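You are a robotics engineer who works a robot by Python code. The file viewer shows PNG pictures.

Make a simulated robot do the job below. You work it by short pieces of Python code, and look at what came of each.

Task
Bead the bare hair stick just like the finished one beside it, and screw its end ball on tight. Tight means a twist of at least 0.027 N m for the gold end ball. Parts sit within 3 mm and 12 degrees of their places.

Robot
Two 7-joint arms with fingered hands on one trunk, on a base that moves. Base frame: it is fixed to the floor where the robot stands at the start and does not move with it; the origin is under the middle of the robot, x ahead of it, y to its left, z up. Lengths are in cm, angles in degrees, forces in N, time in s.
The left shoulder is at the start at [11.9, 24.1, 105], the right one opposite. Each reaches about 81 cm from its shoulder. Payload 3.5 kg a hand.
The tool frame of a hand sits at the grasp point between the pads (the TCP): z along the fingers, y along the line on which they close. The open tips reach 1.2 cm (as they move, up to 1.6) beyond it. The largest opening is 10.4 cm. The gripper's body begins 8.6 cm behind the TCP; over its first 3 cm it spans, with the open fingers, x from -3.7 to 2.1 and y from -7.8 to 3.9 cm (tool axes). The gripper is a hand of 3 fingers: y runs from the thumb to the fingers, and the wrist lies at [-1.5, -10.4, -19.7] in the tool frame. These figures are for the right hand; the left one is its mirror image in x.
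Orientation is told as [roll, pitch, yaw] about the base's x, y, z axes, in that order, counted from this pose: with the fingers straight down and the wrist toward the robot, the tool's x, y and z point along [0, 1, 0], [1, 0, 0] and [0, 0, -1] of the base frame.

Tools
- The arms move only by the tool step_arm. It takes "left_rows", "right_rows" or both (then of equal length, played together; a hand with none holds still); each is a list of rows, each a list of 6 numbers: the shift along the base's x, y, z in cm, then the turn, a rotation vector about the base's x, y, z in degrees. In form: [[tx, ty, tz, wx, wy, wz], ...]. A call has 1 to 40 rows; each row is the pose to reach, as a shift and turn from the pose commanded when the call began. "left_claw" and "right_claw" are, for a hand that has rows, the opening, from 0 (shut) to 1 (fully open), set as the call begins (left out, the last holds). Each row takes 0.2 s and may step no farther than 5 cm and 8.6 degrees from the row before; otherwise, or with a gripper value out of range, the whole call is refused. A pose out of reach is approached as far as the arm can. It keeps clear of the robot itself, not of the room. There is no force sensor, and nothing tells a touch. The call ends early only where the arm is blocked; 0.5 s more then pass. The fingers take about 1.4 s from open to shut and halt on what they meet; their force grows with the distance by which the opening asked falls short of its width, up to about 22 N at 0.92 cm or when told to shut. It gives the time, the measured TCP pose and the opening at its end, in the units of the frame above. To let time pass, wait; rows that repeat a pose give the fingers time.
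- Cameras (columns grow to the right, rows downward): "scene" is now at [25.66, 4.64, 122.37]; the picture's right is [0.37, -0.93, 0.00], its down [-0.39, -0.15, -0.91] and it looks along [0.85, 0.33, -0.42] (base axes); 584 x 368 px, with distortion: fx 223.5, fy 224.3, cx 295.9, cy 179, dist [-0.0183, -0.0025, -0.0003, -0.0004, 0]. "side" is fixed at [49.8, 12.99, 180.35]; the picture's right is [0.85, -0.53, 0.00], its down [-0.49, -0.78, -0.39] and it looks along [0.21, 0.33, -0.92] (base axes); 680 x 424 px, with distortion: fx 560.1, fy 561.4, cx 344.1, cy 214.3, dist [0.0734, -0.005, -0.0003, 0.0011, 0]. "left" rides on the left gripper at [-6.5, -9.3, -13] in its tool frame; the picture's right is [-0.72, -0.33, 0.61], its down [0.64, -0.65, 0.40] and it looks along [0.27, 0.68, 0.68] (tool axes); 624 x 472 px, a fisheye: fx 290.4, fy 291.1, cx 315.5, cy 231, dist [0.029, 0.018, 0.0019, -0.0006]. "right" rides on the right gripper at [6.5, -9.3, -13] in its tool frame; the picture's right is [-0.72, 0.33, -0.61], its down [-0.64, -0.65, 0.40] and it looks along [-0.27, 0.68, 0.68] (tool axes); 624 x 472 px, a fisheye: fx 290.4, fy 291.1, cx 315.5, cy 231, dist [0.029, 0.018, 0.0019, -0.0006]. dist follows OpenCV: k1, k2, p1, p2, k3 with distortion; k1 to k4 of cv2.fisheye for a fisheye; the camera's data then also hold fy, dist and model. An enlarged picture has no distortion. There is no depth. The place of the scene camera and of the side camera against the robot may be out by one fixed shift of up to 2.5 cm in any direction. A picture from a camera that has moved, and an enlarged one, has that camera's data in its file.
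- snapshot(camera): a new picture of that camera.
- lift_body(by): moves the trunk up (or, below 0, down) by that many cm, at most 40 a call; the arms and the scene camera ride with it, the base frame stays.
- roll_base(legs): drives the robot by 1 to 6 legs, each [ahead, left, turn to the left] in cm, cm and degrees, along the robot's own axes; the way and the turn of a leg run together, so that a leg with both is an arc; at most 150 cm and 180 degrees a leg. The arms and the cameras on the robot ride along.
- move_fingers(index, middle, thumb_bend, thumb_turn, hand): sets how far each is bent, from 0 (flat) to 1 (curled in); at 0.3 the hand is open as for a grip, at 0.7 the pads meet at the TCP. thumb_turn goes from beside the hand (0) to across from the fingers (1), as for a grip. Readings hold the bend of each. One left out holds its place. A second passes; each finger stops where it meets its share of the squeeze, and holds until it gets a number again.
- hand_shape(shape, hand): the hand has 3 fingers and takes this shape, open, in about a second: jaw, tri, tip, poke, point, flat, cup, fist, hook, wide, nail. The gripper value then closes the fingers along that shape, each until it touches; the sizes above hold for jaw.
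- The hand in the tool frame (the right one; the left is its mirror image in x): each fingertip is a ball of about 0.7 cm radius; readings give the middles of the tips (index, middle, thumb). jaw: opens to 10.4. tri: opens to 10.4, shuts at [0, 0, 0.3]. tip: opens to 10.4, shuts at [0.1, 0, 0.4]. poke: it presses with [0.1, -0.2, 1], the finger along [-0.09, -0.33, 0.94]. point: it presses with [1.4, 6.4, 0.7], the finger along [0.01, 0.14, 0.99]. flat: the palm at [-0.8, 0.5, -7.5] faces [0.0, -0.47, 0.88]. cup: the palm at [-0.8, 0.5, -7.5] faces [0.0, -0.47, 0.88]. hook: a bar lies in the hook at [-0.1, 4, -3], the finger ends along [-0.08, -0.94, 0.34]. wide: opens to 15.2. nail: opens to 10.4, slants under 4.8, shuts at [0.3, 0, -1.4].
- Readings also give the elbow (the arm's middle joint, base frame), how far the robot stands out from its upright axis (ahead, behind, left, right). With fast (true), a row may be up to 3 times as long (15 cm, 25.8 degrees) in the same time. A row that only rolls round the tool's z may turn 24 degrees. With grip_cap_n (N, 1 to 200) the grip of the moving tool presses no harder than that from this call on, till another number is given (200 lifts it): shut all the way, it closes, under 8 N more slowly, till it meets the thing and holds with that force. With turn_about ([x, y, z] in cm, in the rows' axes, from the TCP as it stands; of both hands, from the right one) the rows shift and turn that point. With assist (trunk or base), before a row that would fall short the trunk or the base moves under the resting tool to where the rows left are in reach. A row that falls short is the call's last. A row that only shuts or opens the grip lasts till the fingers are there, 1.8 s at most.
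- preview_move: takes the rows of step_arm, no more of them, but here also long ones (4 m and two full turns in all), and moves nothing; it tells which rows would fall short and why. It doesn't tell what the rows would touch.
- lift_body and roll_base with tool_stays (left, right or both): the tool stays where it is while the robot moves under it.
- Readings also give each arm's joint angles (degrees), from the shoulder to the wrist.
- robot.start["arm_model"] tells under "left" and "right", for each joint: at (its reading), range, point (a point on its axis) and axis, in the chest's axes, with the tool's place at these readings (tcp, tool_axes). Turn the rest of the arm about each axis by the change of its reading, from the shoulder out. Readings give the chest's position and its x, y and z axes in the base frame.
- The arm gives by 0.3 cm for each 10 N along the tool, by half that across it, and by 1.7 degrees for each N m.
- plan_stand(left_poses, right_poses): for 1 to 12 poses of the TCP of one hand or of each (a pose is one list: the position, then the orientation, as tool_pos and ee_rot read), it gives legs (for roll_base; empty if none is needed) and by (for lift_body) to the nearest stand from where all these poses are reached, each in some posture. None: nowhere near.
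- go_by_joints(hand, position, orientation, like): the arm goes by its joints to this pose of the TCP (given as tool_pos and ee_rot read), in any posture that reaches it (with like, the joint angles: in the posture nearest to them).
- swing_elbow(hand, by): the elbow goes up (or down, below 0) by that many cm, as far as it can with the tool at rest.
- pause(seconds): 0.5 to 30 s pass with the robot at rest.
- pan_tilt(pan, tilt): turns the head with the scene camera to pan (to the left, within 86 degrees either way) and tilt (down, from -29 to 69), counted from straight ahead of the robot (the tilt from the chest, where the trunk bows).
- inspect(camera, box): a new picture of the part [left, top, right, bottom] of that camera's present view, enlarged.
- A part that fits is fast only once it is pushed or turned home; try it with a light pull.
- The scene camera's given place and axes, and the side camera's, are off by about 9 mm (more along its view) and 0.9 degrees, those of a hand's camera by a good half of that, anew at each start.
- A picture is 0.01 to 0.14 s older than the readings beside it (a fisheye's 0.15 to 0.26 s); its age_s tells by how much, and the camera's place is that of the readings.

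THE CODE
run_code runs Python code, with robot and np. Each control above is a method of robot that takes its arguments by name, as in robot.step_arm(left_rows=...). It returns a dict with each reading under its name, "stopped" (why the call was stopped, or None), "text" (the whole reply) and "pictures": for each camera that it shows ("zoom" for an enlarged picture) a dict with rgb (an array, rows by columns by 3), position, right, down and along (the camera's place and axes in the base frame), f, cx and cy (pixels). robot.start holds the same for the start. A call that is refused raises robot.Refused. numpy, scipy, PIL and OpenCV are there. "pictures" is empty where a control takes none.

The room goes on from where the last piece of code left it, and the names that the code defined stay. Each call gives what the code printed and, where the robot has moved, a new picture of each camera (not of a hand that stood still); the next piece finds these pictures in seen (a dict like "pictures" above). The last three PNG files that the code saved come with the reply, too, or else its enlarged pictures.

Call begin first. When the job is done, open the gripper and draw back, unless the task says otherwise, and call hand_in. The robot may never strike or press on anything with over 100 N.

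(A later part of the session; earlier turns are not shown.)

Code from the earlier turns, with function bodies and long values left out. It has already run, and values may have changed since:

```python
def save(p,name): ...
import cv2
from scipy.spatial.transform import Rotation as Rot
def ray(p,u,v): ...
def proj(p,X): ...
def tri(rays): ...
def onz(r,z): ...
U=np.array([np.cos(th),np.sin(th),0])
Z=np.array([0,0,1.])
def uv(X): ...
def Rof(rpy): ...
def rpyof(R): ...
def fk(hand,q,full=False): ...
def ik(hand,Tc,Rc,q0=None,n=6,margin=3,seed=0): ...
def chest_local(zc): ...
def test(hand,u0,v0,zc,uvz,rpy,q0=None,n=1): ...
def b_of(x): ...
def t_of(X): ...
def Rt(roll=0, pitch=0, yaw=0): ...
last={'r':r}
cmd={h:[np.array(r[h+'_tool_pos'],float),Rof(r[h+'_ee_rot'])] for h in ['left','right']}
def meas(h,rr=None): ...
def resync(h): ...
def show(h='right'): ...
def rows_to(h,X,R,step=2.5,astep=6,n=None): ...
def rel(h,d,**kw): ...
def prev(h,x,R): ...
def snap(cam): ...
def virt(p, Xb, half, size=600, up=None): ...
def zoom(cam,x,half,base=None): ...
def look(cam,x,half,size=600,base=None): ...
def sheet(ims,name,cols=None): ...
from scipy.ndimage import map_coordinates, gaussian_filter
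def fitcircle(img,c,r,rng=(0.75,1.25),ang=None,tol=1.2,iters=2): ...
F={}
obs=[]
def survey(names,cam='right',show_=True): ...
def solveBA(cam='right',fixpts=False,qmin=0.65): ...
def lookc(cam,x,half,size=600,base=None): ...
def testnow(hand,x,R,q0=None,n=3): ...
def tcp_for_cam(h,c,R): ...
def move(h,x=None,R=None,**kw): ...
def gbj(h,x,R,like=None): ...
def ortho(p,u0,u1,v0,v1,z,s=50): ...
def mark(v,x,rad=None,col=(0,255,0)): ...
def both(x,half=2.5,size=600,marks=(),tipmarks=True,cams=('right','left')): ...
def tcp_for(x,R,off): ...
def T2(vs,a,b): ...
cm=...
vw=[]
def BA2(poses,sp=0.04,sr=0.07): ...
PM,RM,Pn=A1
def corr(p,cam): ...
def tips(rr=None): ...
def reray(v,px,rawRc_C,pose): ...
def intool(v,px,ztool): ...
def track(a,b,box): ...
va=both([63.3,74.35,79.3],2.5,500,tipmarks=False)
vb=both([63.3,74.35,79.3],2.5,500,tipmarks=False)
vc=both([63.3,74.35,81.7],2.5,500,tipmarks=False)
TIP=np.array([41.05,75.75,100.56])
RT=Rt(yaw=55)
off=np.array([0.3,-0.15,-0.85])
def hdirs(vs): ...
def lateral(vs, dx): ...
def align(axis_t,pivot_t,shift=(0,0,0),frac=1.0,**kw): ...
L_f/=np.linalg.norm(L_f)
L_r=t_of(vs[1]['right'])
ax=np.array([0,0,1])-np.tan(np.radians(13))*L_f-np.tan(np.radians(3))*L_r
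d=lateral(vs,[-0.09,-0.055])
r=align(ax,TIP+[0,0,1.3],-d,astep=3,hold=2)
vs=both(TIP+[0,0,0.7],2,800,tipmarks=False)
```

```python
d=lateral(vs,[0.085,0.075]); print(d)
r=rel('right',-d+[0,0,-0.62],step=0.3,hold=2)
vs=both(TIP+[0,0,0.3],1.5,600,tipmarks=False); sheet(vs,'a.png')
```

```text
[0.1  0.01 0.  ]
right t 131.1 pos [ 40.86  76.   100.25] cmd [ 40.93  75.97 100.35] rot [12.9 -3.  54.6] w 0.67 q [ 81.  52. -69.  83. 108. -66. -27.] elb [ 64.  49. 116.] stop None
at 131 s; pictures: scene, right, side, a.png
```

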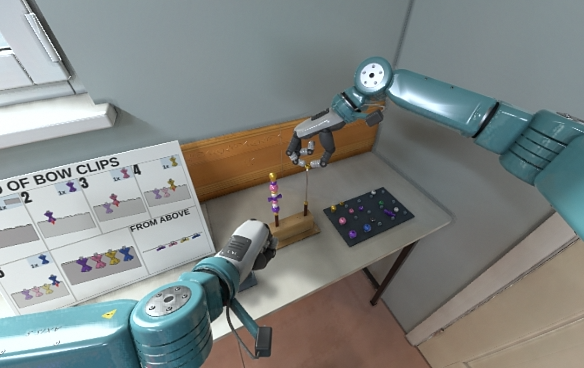

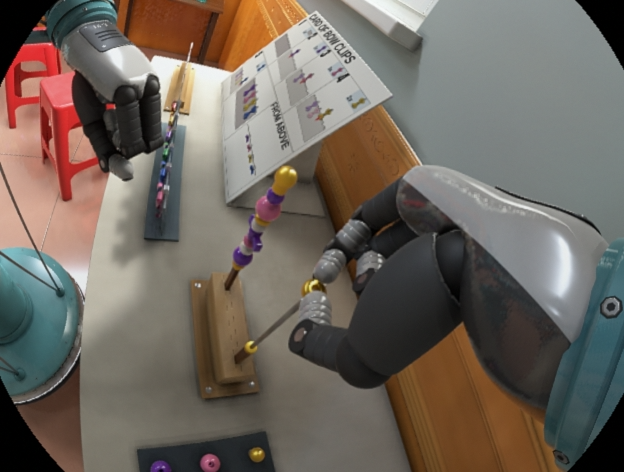

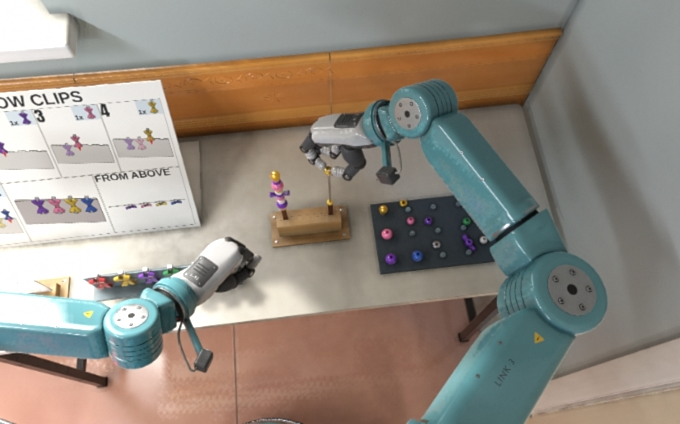

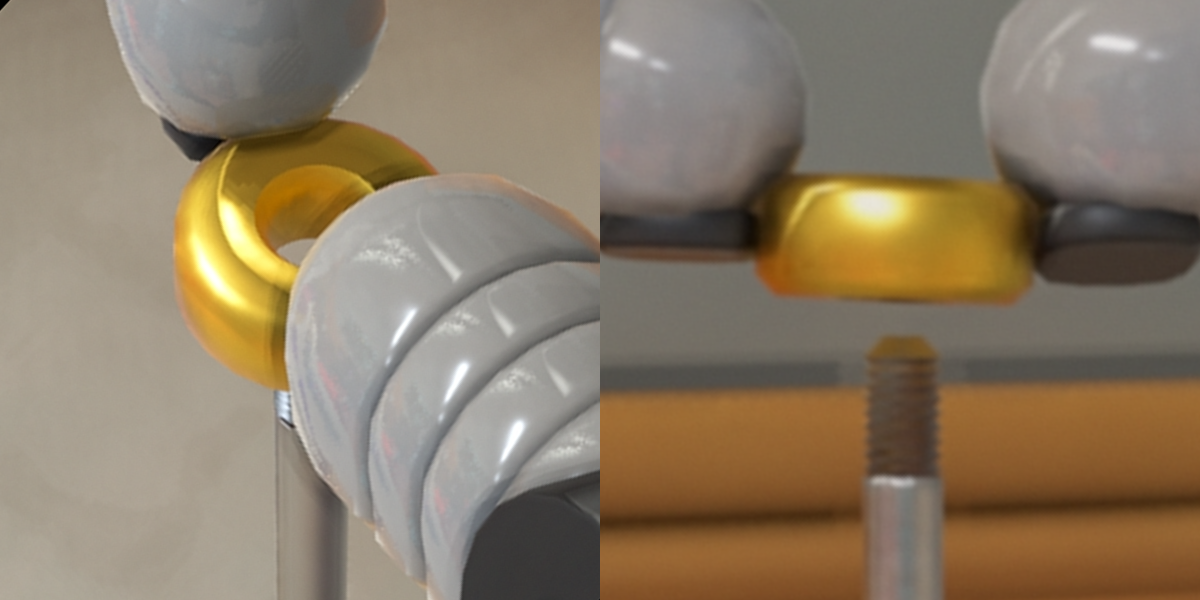

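```python
d=lateral(vs,[0.01,-0.03])
r=rel('right',-d+[0,0,-0.5],step=0.15,hold=2)
va=both(TIP+[0,0,0],1.5,500,tipmarks=False)
sheet(va,'a.png')
```

```text
right t 132.6 pos [40.93 75.97 99.86] cmd [40.95 75.93 99.85] rot [12.9 -3.  54.6] w 0.67 q [ 80.  52. -69.  83. 108. -66. -27.] elb [ 64.  48. 116.] stop None
at 133 s; pictures: scene, right, side, a.png
```

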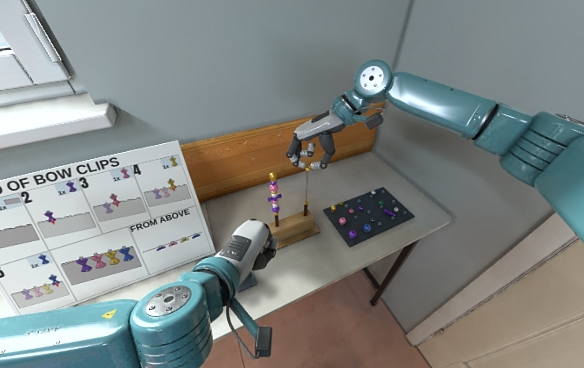

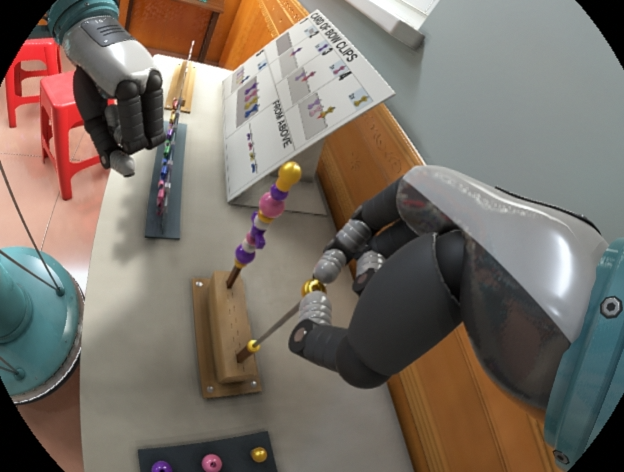

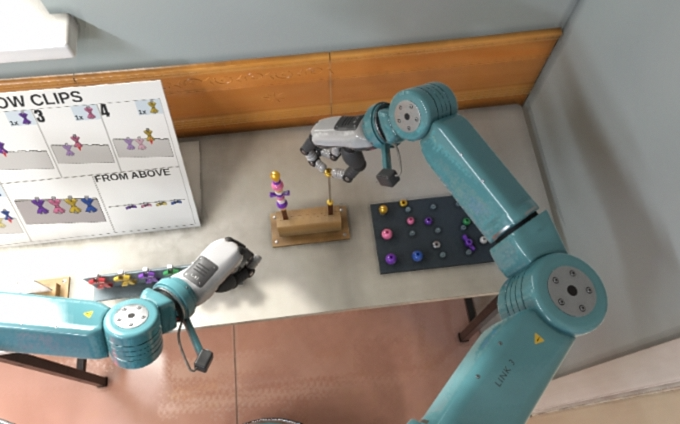

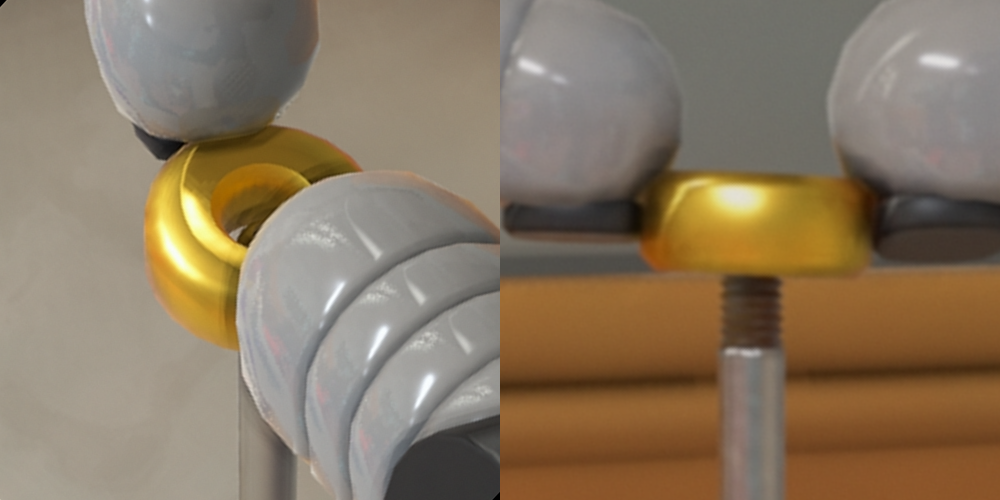

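```python
r=rel('right',[0,0,-1.2],step=0.2,hold=2)
va=both(TIP+[0,0,-0.3],2,500,tipmarks=False)
sheet(va,'a.png')
```

```text
right t 134.5 pos [40.88 75.9  98.57] cmd [40.95 75.93 98.65] rot [12.9 -3.  54.6] w 0.67 q [ 78.  52. -69.  83. 108. -64. -28.] elb [ 64.  48. 115.] stop None
at 135 s; pictures: scene, right, side, a.png
```

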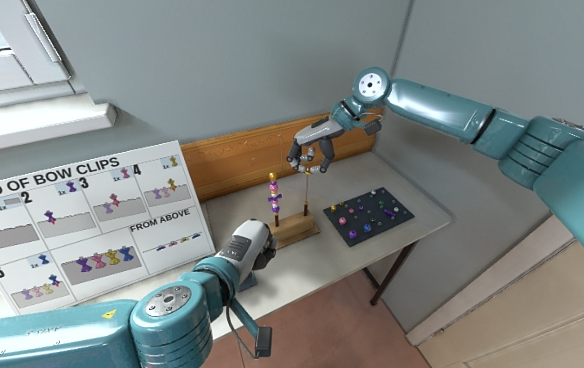

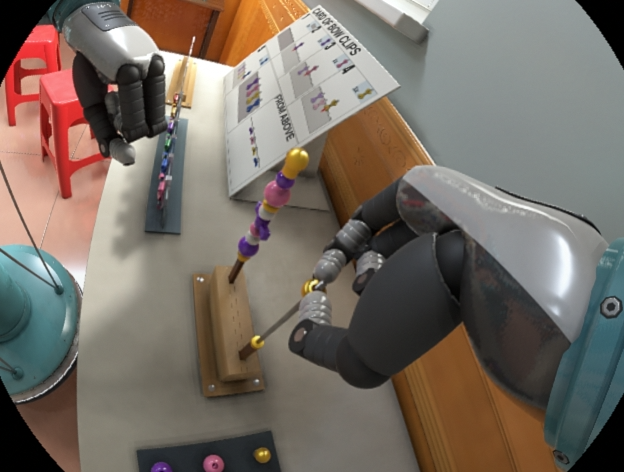

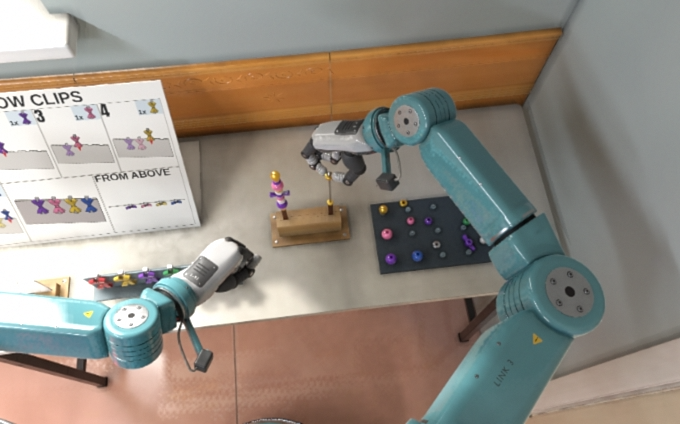

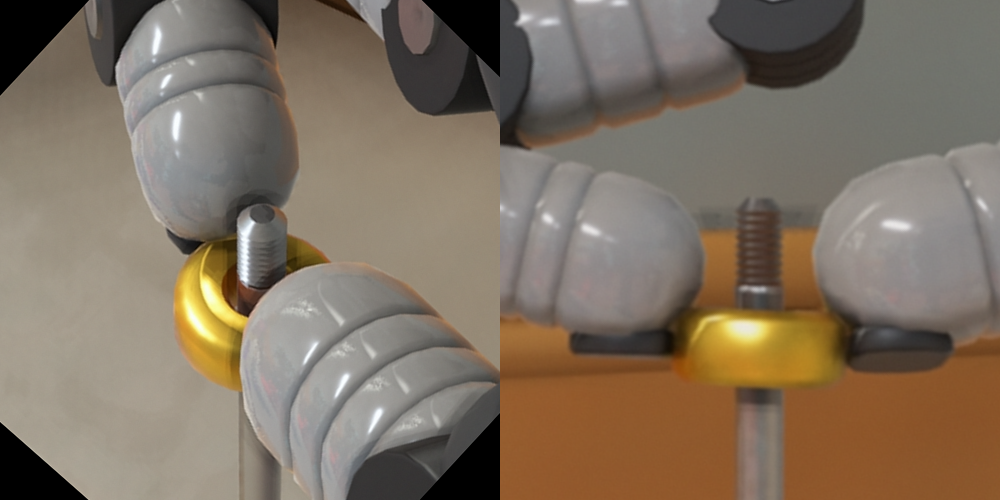

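```python
r=move('right',claw=2.3/10.4,hold=5)
r=rel('right',[0,0,5],step=1,hold=1)
sheet([lookc('left',[41,75.7,95],7,700),lookc('left',[41,75.7,89.5],2,700)],'a.png')
```

```text
right t 136.7 pos [40.88 75.9  98.59] cmd [40.95 75.93 98.65] rot [12.9 -3.  54.6] w 2.32 q [ 79.  52. -69.  83. 108. -64. -28.] elb [ 64.  48. 115.] stop None
right t 138.1 pos [ 40.78  75.99 103.77] cmd [ 40.95  75.93 103.65] rot [12.9 -3.  54.6] w 2.32 q [ 85.  52. -69.  83. 109. -69. -24.] elb [ 64.  49. 117.] stop None
at 138 s; pictures: scene, right, side, a.png
```

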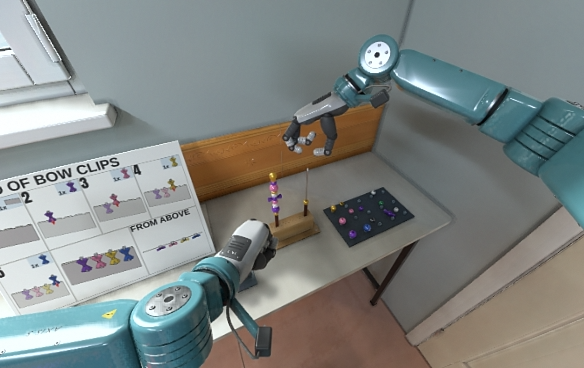

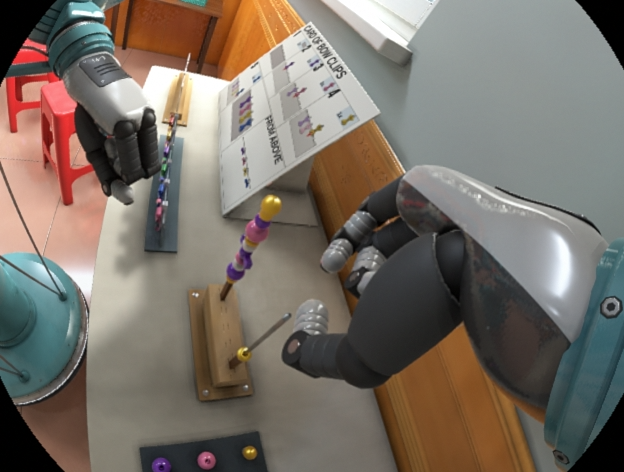

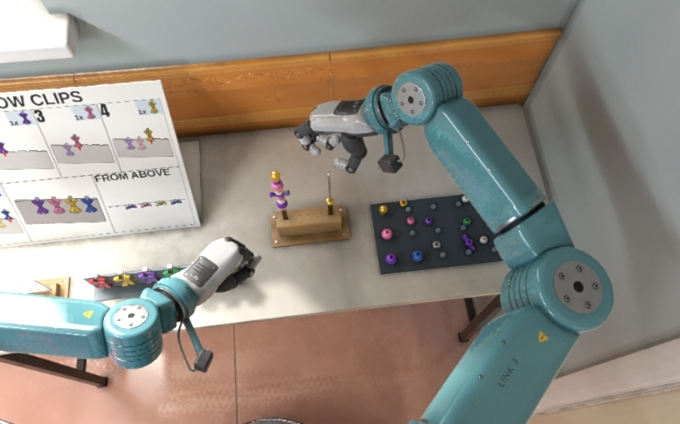

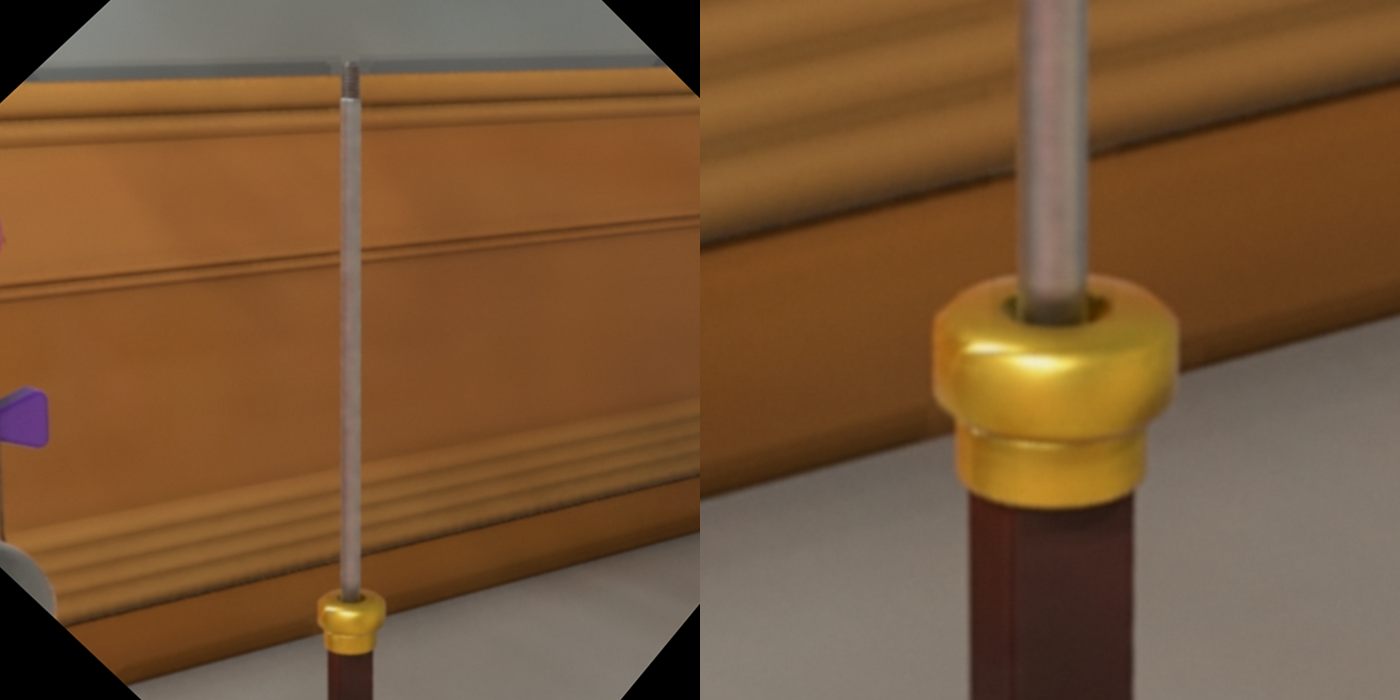

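```python
keys=[v[0] for v in vw]; RE={}
for o in obs:
    if o['cam']=='right' and o['q']>0.85:
        i=keys.index(tuple(o['C'])); R=Rt(*cm[i][1]); C=b_of(cm[i][0])+R@PM
        RE.setdefault(o['name'],[]).append(o['ang']*np.linalg.norm(b_of(F[o['name']][0])-C))
for k in RE: print(k,np.round(np.mean(RE[k]),4),np.round(np.std(RE[k]),4))
RE={k:float(np.mean(v)) for k,v in RE.items()}
def findbead(x,rad,cam='right',size=400,ang=None,rng=(0.6,1.4),tol=1.5):
    v=lookc(cam,x,2*rad,size); c0=(size-1)/2
    c,rr,q=fitcircle(v['rgb'],(c0,c0),size/4,rng=rng,iters=3,ang=ang,tol=tol)
    o,d=ray(v,*c); v['raw']=v['rgb'].copy()
    cv2.circle(v['rgb'],(int(c[0]*16),int(c[1]*16)),int(rr*16),(0,255,0),1,cv2.LINE_AA,4)
    return dict(v=v,o=o,d=d,dist=rad/(rr/v['f']),q=q,c=c,r=rr,x=t_of(o+d*rad/(rr/v['f'])))
def totool(x): X,R=cmd['right']; return R.T@(b_of(x)-X)
def center_on(name,R,pinch,dz,n=2,tolr=0.04):
    rad=RE.get(name,F[name][1]); x=F[name][0].copy(); ims=[]
    move('right',tcp_for(x+[0,0,dz],R,pinch),R,step=1.0,hold=2,quiet=True)
    return x
PINCH_TIP=np.array([0.03,-0.03,0.39])
r=move('right',[52,72,104],Rt(yaw=30))
r=robot.hand_shape(shape='tip',hand='right'); last['r']=r
Rp=Rt(yaw=30)
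r=move('right',tcp_for(F['Bpurple'][0]+[0,0,8],Rp,PINCH_TIP),Rp,claw=3.2/10.4)
r=move('right',tcp_for(F['Bpurple'][0]+[0,0,2.2],Rp,PINCH_TIP),Rp,step=1.5,hold=2); print(r['right_fingertips'])
fb=findbead(F['Bpurple'][0],RE['Bpurple']); print(fb['x'],fb['q'],t_of(onz((fb['o'],fb['d']),F['Bpurple'][0][2])),F['Bpurple'][0])
vs=both(F['Bpurple'][0]+[0,0,1],3.5,600)
sheet([fb['v']]+vs,'a.png')
```

```text
Bpurple 0.9959 0.002
Bpink 0.9969 0.0016
Bblue 0.9967 0.0011
pink 0.6982 0.0009
purple 0.6966 0.0011
white1 0.6987 0.001
white2 0.6975 0.001
green 0.6972 0.0014
ball 0.7956 0.0
right t 139.6 pos [ 51.98  71.96 104.04] cmd [ 52.  72. 104.] rot [-0.1  0.  29.8] w 2.32 q [ 84.  75. -69. 108.  88. -62.   2.] elb [ 70.  39. 120.] stop None
right t 142.4 pos [51.36 66.9  88.5 ] cmd [51.4  66.82 88.62] rot [-0.1  0.3 29.9] w 3.21 q [ 64.  80. -78. 114.  70. -37.  10.] elb [ 71.  35. 117.] stop None
right t 143.7 pos [51.36 67.07 82.72] cmd [51.4  66.82 82.82] rot [-0.1  0.3 29.9] w 3.42 q [ 63.  75. -86. 108.  63. -29.  13.] elb [ 71.  37. 115.] stop None
[[0.04, 2.37, 0.42], [-0.85, -0.46, -4.65], [-0.02, -2.34, 0.24]]
[51.43 66.63 80.3 ] 0.8555555555555555 [51.44 66.68 80.23] [51.38 66.78 80.23]
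at 144 s; pictures: scene, right, side, a.png
```

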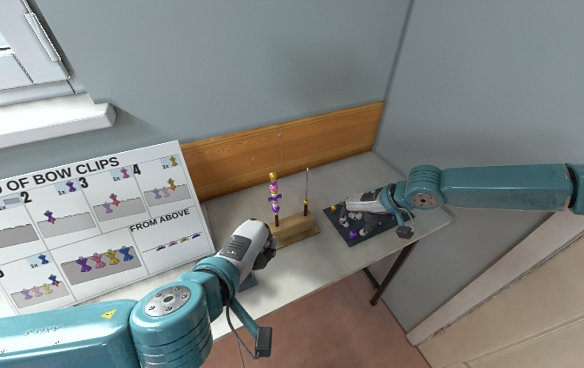

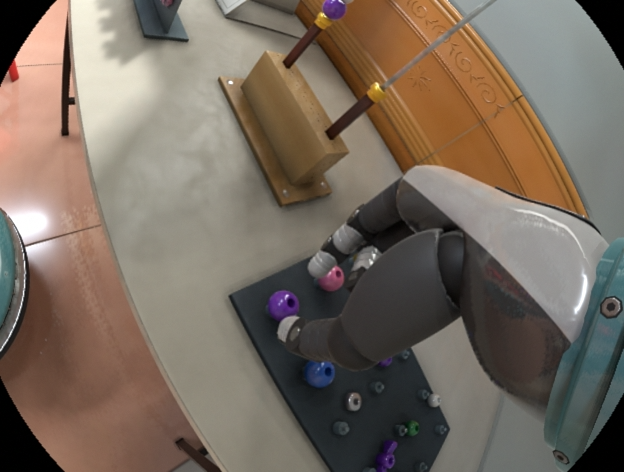

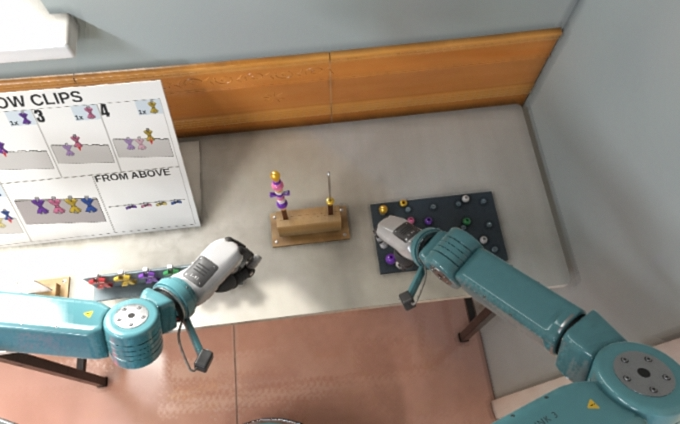

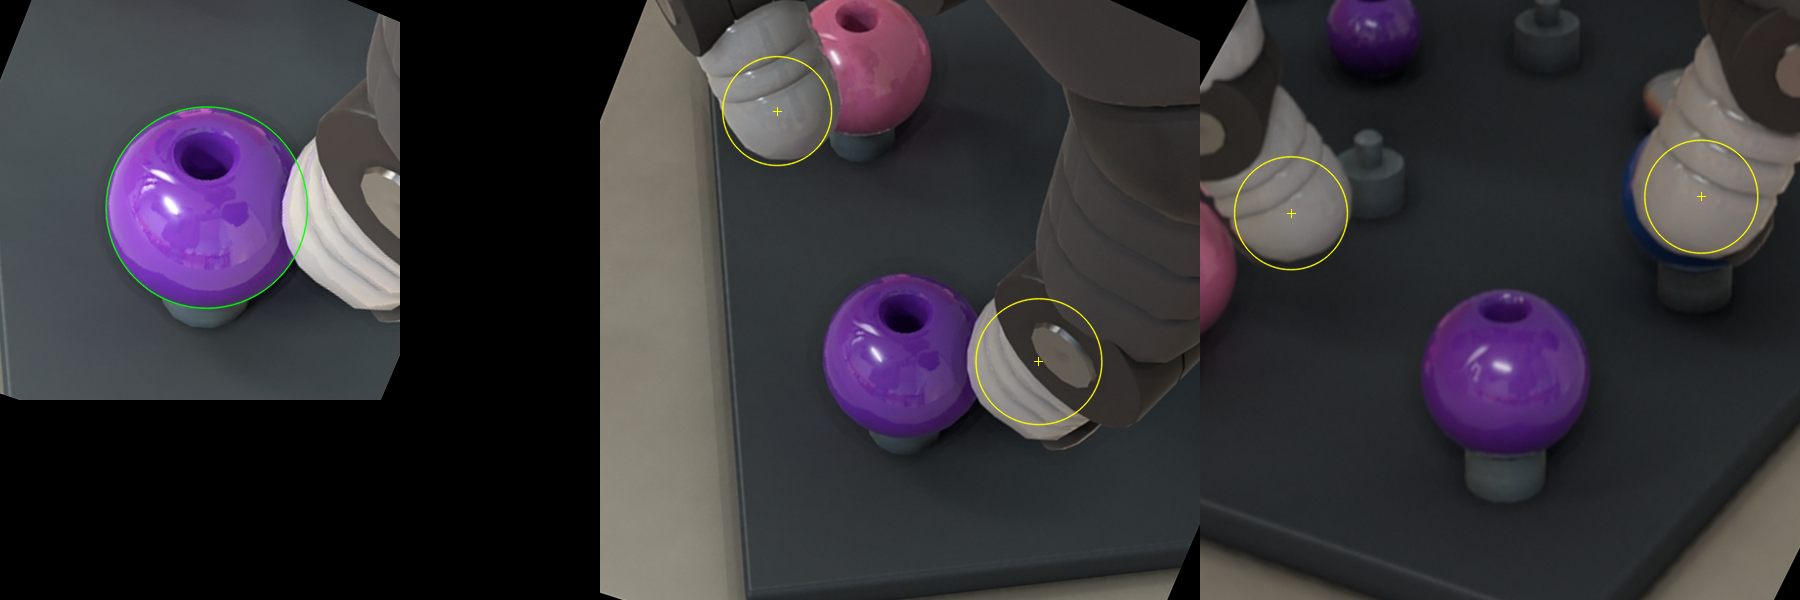

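```python
def servo(name,x,pinch,iters=3,tol=0.05,zlock=None):
    rad=RE[name]
    for i in range(iters):
        fb=findbead(x,rad); x=fb['x']; t=totool(x); e=t-pinch
        print(name,'q %.2f'%fb['q'],'x',x,'tool',t,'err',e)
        if fb['q']<0.5 or np.abs(e).max()>0.6: print('BAD FIT'); return fb,False
        if np.abs(e).max()<tol or i==iters-1: break
        R=cmd['right'][1]; move('right',tcp_for(x,R,pinch),R,step=0.3,hold=2,quiet=True)
    return fb,True
x=(fb['x']+t_of(onz((fb['o'],fb['d']),80.27)))/2
r=move('right',tcp_for(x,Rp,PINCH_TIP),Rp,step=0.7,hold=2)
fb,ok=servo('Bpurple',x,PINCH_TIP); x=fb['x']
va=both(x,2.5,500,tipmarks=False)
if ok:
    r=move('right',claw=0,grip_cap_n=5,hold=5); print(r['right_fingertips'])
    vb=both(x,2.5,500,tipmarks=False)
    r=rel('right',[0,0,2.4],step=0.5,hold=1)
    vc=both(x+[0,0,2.4],2.5,500,tipmarks=False)
    sheet([va[0],vb[0],vc[0],va[1],vb[1],vc[1]],'a.png',3)
```

```text
right t 145.0 pos [51.35 66.62 80.56] cmd [51.45 66.68 80.67] rot [-0.1  0.3 29.9] w 3.42 q [ 60.  74. -87. 106.  60. -26.  14.] elb [ 70.  37. 114.] stop None
Bpurple q 0.97 x [51.4  66.84 80.39] tool [-0.04  0.16  0.28] err [-0.07  0.19 -0.11]
Bpurple q 0.98 x [51.38 66.88 80.35] tool [0.02 0.02 0.43] err [-0.01  0.05  0.04]
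right t 148.1 pos [51.33 66.9  80.76] cmd [51.41 66.88 80.78] rot [-0.1  0.3 29.9] w 1.42 q [ 61.  74. -87. 106.  60. -26.  14.] elb [ 70.  37. 114.] stop None
[[0.15, 1.22, 0.38], [-0.84, -0.35, -5.55], [0.04, -1.62, 0.29]]
right t 149.4 pos [51.59 66.81 83.14] cmd [51.41 66.88 83.18] rot [-0.1  0.3 29.9] w 1.41 q [ 63.  76. -86. 109.  63. -29.  13.] elb [ 71.  37. 115.] stop None
at 149 s; pictures: scene, right, side, a.png
```

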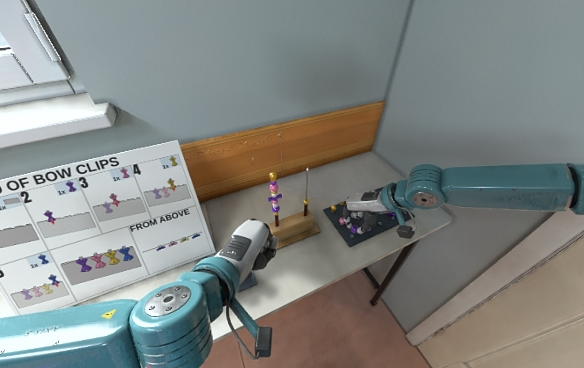

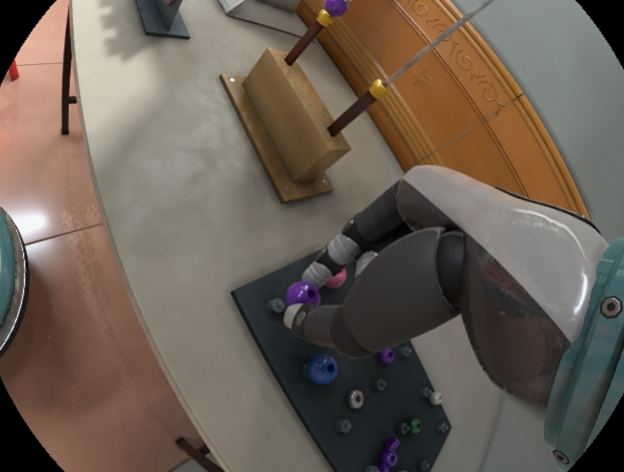

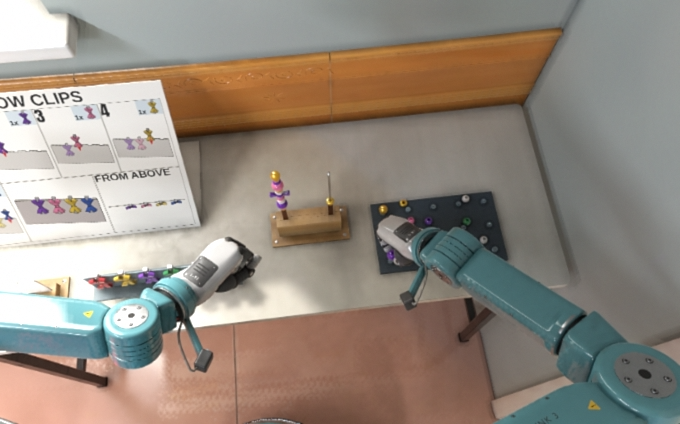

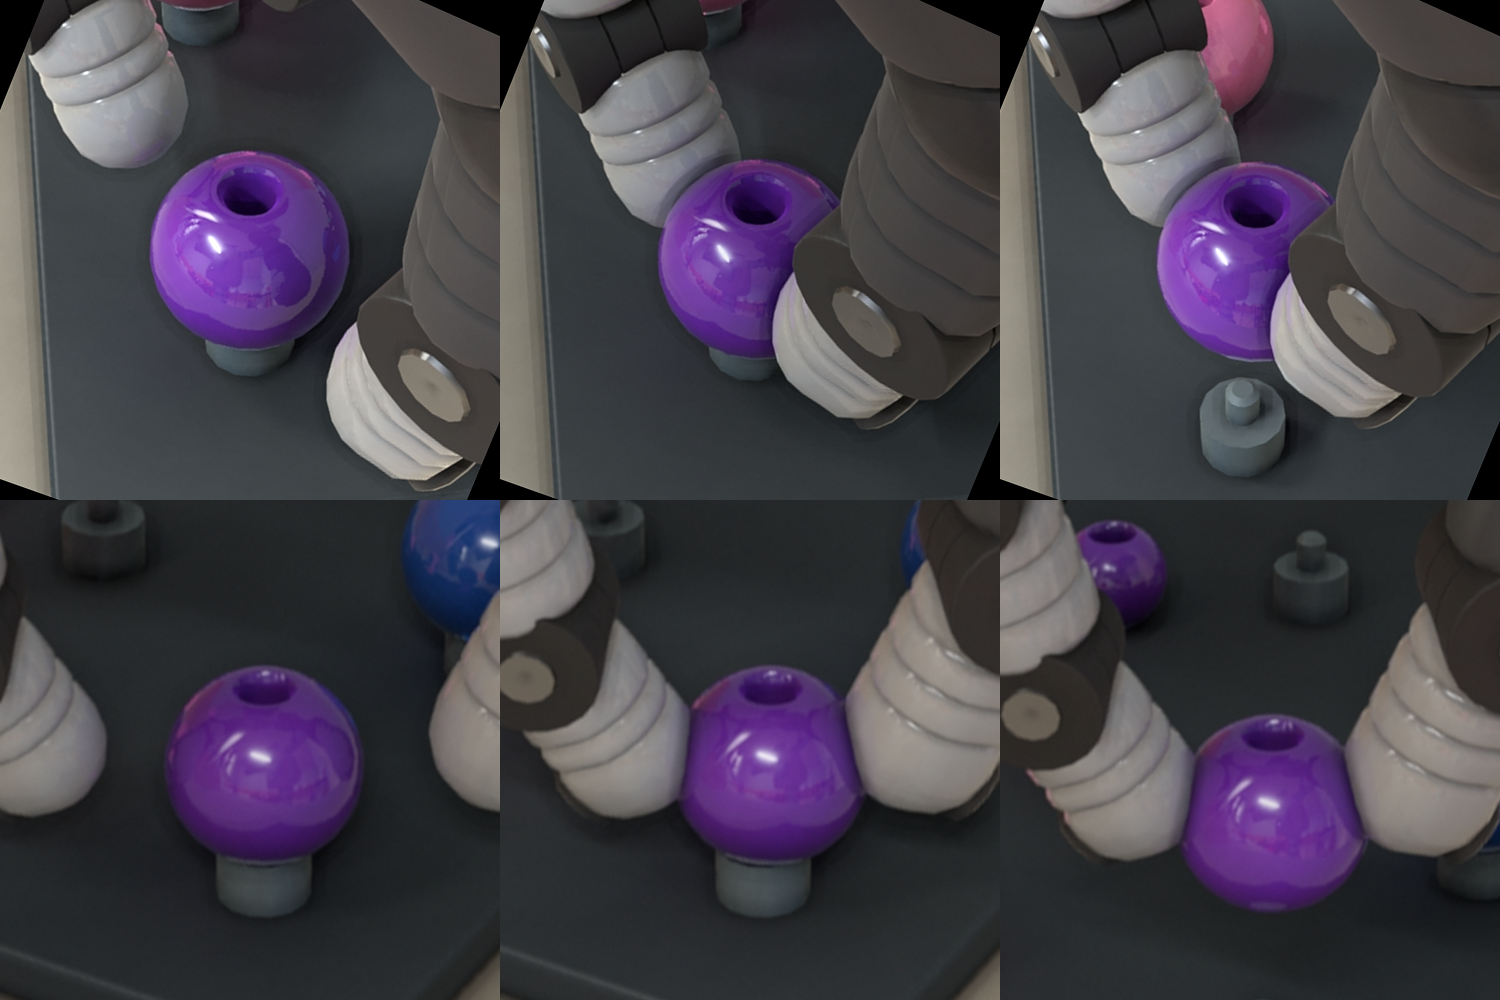

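```python
def stickcol(v,zs,xc=None,wid=0.385,search=0.5):
    # offset (cm along view's right) of the stick axis from TIP's vertical, from its edges between heights zs
    xc=TIP if xc is None else xc
    rt=np.array(v['right']); ss=np.arange(-search-0.3,search+0.3,0.004); prof=0
    lab=cv2.cvtColor(v['raw'],cv2.COLOR_RGB2LAB).astype(float); lab=np.stack([gaussian_filter(lab[...,k],0.8) for k in range(3)],-1)
    G=[]
    for z in np.linspace(zs[0],zs[1],25):
        X=b_of([xc[0],xc[1],z])[None]+ss[:,None]*rt[None]-v['position']
        px=v['cx']+v['f']*(X@v['right'])/(X@v['along']); py=v['cy']+v['f']*(X@v['down'])/(X@v['along'])
        pr=np.stack([map_coordinates(lab[...,k],[py,px],order=1,mode='nearest') for k in range(3)],-1); G.append(np.gradient(pr,axis=0))
    g=gaussian_filter(np.linalg.norm(np.median(G,0),axis=1),1.5); n=int(round(wid/0.004))
    sc=np.sqrt(g[:-n]*g[n:]); i=sc.argmax(); return (ss[i]+ss[i+n])/2
def ring(v,c,axis,rad,col=(255,255,0)):
    a=b_of(axis); a/=np.linalg.norm(a); e1=np.cross(a,U); e1/=np.linalg.norm(e1); e2=np.cross(a,e1)
    for t in np.linspace(0,2*np.pi,24,endpoint=False):
        p=proj(v,b_of(c)+rad*(np.cos(t)*e1+np.sin(t)*e2)); cv2.circle(v['rgb'],(int(p[0]*16),int(p[1]*16)),14,col,-1,cv2.LINE_AA,4)
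def gauge(off,rad,size=700,half=2.2,zs=None,hole=0.32):
    X,R=cmd['right']; xb=t_of(X+R@off); ctr=np.array([TIP[0],TIP[1],min(xb[2]-0.6,TIP[2]+0.9)])
    vs=both(ctr,half,size,tipmarks=False); dx=[]; cs=[]
    for k,v in enumerate(vs):
        c0=proj(v,b_of(xb)); r0=rad/np.linalg.norm(b_of(xb)-v['position'])*v['f']
        ang=np.r_[np.arange(95,300,3)] if k==0 else np.r_[np.arange(35,145,3),np.arange(215,325,3)]
        c,rr,q=fitcircle(v['raw'],c0,r0,rng=(0.7,1.3),ang=ang,tol=1.8,iters=3)
        cv2.circle(v['rgb'],(int(c[0]*16),int(c[1]*16)),int(rr*16),(0,255,0),1,cv2.LINE_AA,4)
        o,d=ray(v,*c); dist=np.linalg.norm(b_of(xb)-o); p=t_of(o+d*dist); cs.append((o,d,rad/(rr/v['f'])))
        s=stickcol(v,zs[k] if zs else ((TIP[2]-2.4,TIP[2]-1.4) if k==0 else (TIP[2]-1.3,TIP[2]-0.8)))
        a=proj(v,b_of(TIP-[0,0,3])+s*v['right']); b_=proj(v,b_of(TIP+[0,0,0])+s*v['right'])
        cv2.line(v['rgb'],(int(a[0]*16),int(a[1]*16)),(int(b_[0]*16),int(b_[1]*16)),(255,0,0),1,cv2.LINE_AA,4)
        dx.append(float((b_of(p)-b_of(TIP))@v['right']-s))
        ring(v,p+[0,0,np.sqrt(rad**2-hole**2)],[0,0,1],hole); v['bead']=p
        print(['right','left'][k],'q %.2f r %.3f stick %.3f dx %.3f'%(q,rr/v['f']*dist,s,dx[-1]),'bead',p)
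    d=lateral(vs,dx); print('offset',d,'height of centre over tip %.2f'%(vs[1]['bead'][2]-TIPZL))
    return vs,d
TIPZL=t_of(onz(ray(vs[1],0,0),0))[2]*0+100.68
off=np.array([0.08,-0.2,0.42]); RT=Rt(yaw=55)
r=move('right',[51.5,68,97],Rt(yaw=40),step=2)
r=move('right',[49,73,106],Rt(yaw=50),step=2)
r=move('right',tcp_for(TIP+[0,0,4.5],RT,off),RT,step=2)
r=move('right',tcp_for(TIP+[0,0,1.9],RT,off),RT,step=0.7,hold=2)
vs,d=gauge(off,0.996); sheet(vs,'a.png')
```

```text
right t 151.3 pos [51.42 68.   96.86] cmd [51.5 68.  97. ] rot [ 0.   0.  40.1] w 1.49 q [ 76.  81. -74. 112.  91. -50. -11.] elb [ 72.  36. 119.] stop None
right t 153.0 pos [ 49.03  72.99 105.95] cmd [ 49.  73. 106.] rot [ 0.   0.2 50. ] w 1.49 q [ 89.  68. -70.  98. 102. -68. -22.] elb [ 69.  42. 120.] stop None
right t 154.5 pos [ 40.94  75.86 105.42] cmd [ 40.93  75.93 105.48] rot [ 0.  -0.1 54.8] w 1.38 q [ 90.  55. -72.  94.  97. -67. -17.] elb [ 65.  48. 119.] stop None
right t 155.8 pos [ 40.74  75.98 102.72] cmd [ 40.93  75.93 102.88] rot [ 0.  -0.2 54.8] w 1.38 q [ 87.  55. -72.  95.  96. -64. -18.] elb [ 65.  48. 118.] stop None
right q 0.91 r 0.977 stick 0.060 dx -0.098 bead [ 41.01  75.74 102.46]
left q 0.53 r 0.981 stick 0.028 dx -0.110 bead [ 40.99  75.8  102.3 ]
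offset [-0.11  0.03  0.  ] height of centre over tip 1.62
at 156 s; pictures: scene, right, side, a.png
```

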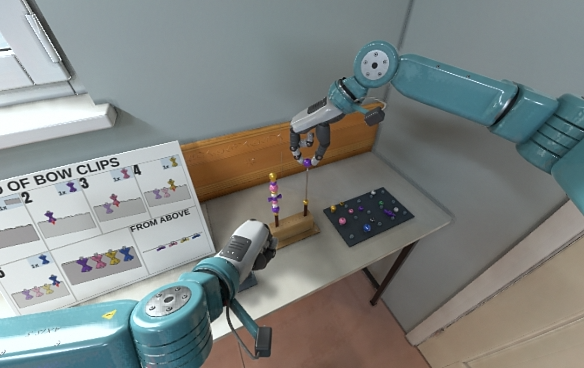

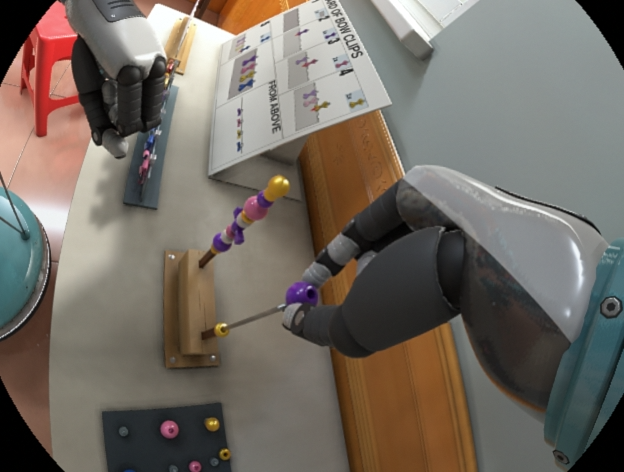

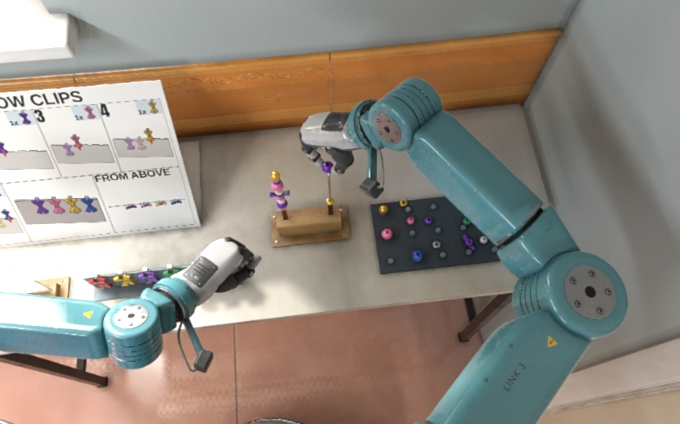

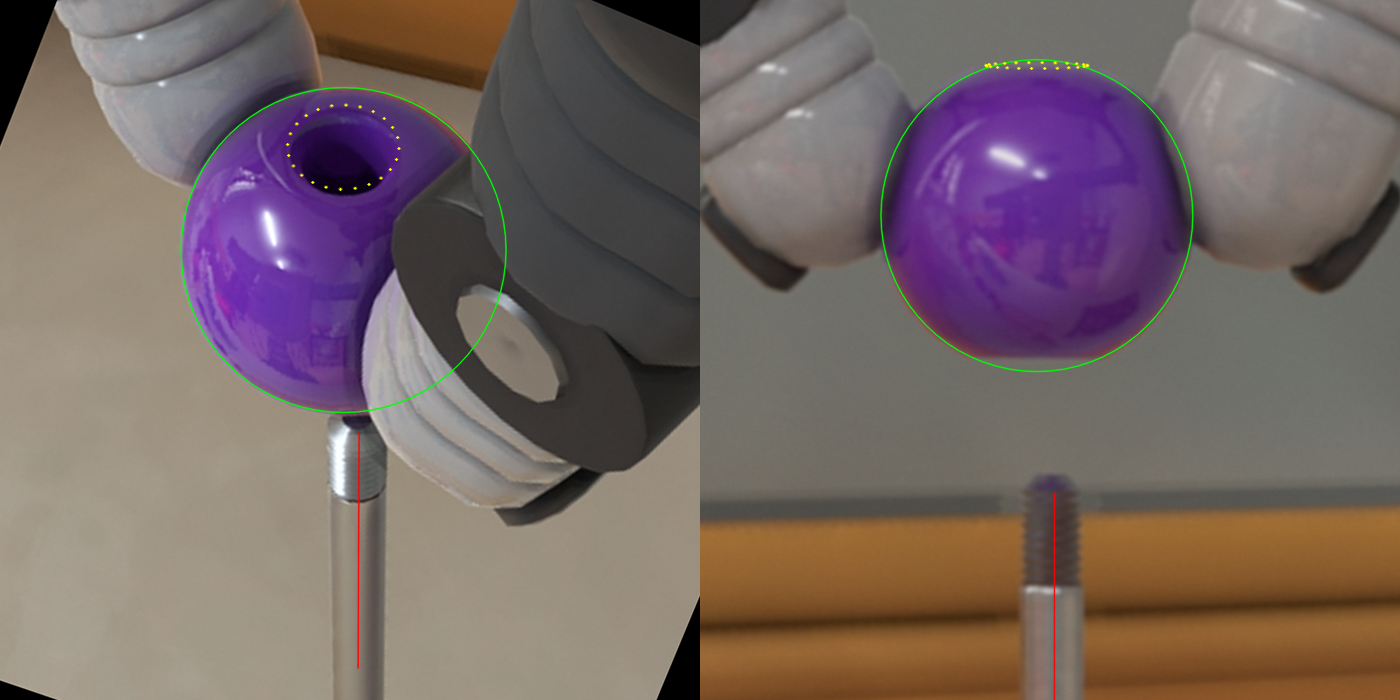

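```python
r=rel('right',-d+[0,0,-0.55],step=0.3,hold=2)
vs,d=gauge(off,0.996); sheet(vs,'a.png')
if np.linalg.norm(d)<0.08:
    r=rel('right',-d+[0,0,-0.7],step=0.15,hold=2)
    v2,d2=gauge(off,0.996,size=500,zs=[(TIP[2]-3.4,TIP[2]-2.4),(TIP[2]-1.5,TIP[2]-1.0)]); sheet(v2,'b.png')
```

```text
right t 156.7 pos [ 40.92  75.92 102.28] cmd [ 41.05  75.9  102.33] rot [ 0.1 -0.2 55. ] w 1.38 q [ 86.  55. -73.  95.  95. -63. -18.] elb [ 65.  48. 118.] stop None
right q 0.88 r 0.979 stick 0.164 dx -0.099 bead [ 41.13  75.71 101.91]
left q 0.58 r 0.983 stick 0.020 dx -0.098 bead [ 41.01  75.83 101.66]
offset [-0.11  0.02  0.  ] height of centre over tip 0.98
at 157 s; pictures: scene, right, side, a.png
```

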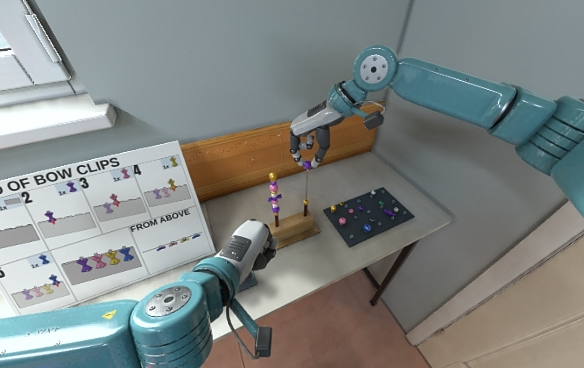

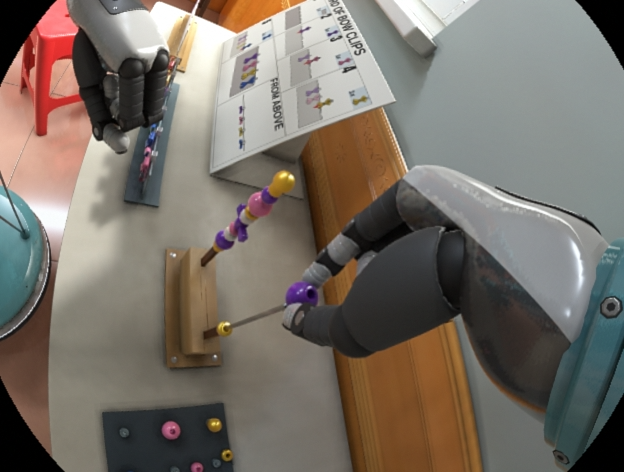

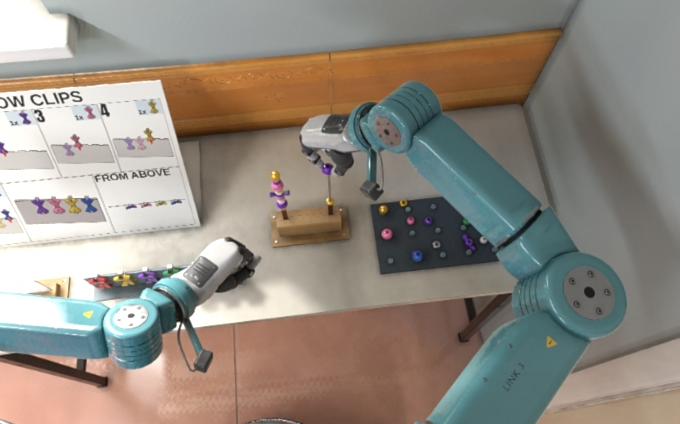

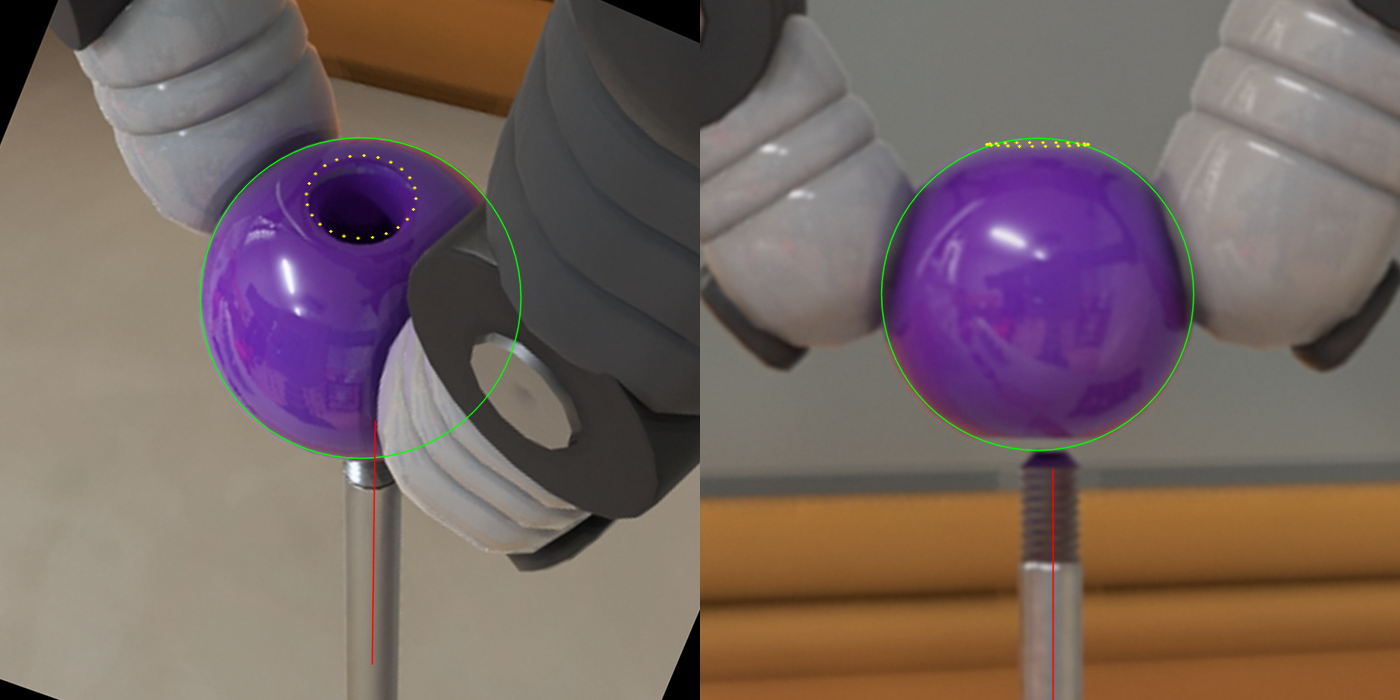

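```python
for i in range(3):
    r=rel('right',-d*0.8,step=0.3,hold=2,quiet=True)
    vs,d=gauge(off,0.996)
    if np.linalg.norm(d)<0.05: break
sheet(vs,'a.png')
if np.linalg.norm(d)<0.06:
    r=rel('right',[0,0,-0.6],step=0.15,hold=2)
    v2,d2=gauge(off,0.996,size=500,zs=[(TIP[2]-3.4,TIP[2]-2.4),(TIP[2]-1.5,TIP[2]-1.0)]); sheet(v2,'b.png')
```

```text
right q 0.86 r 0.977 stick 0.144 dx -0.007 bead [ 41.21  75.69 101.91]
left q 0.58 r 0.979 stick 0.016 dx 0.012 bead [ 41.12  75.8  101.67]
offset [-0.   -0.02  0.  ] height of centre over tip 0.99
right t 158.7 pos [ 41.    75.89 101.57] cmd [ 41.13  75.89 101.73] rot [ 0.1 -0.3 55. ] w 1.38 q [ 85.  55. -73.  95.  95. -63. -19.] elb [ 65.  48. 118.] stop None
right q 0.96 r 0.977 stick 0.108 dx 0.040 bead [ 41.22  75.71 101.32]
left q 0.62 r 0.975 stick 0.036 dx -0.026 bead [ 41.11  75.81 101.11]
offset [0.02 0.07 0.  ] height of centre over tip 0.43
at 159 s; pictures: scene, right, side, a.png, b.png
```

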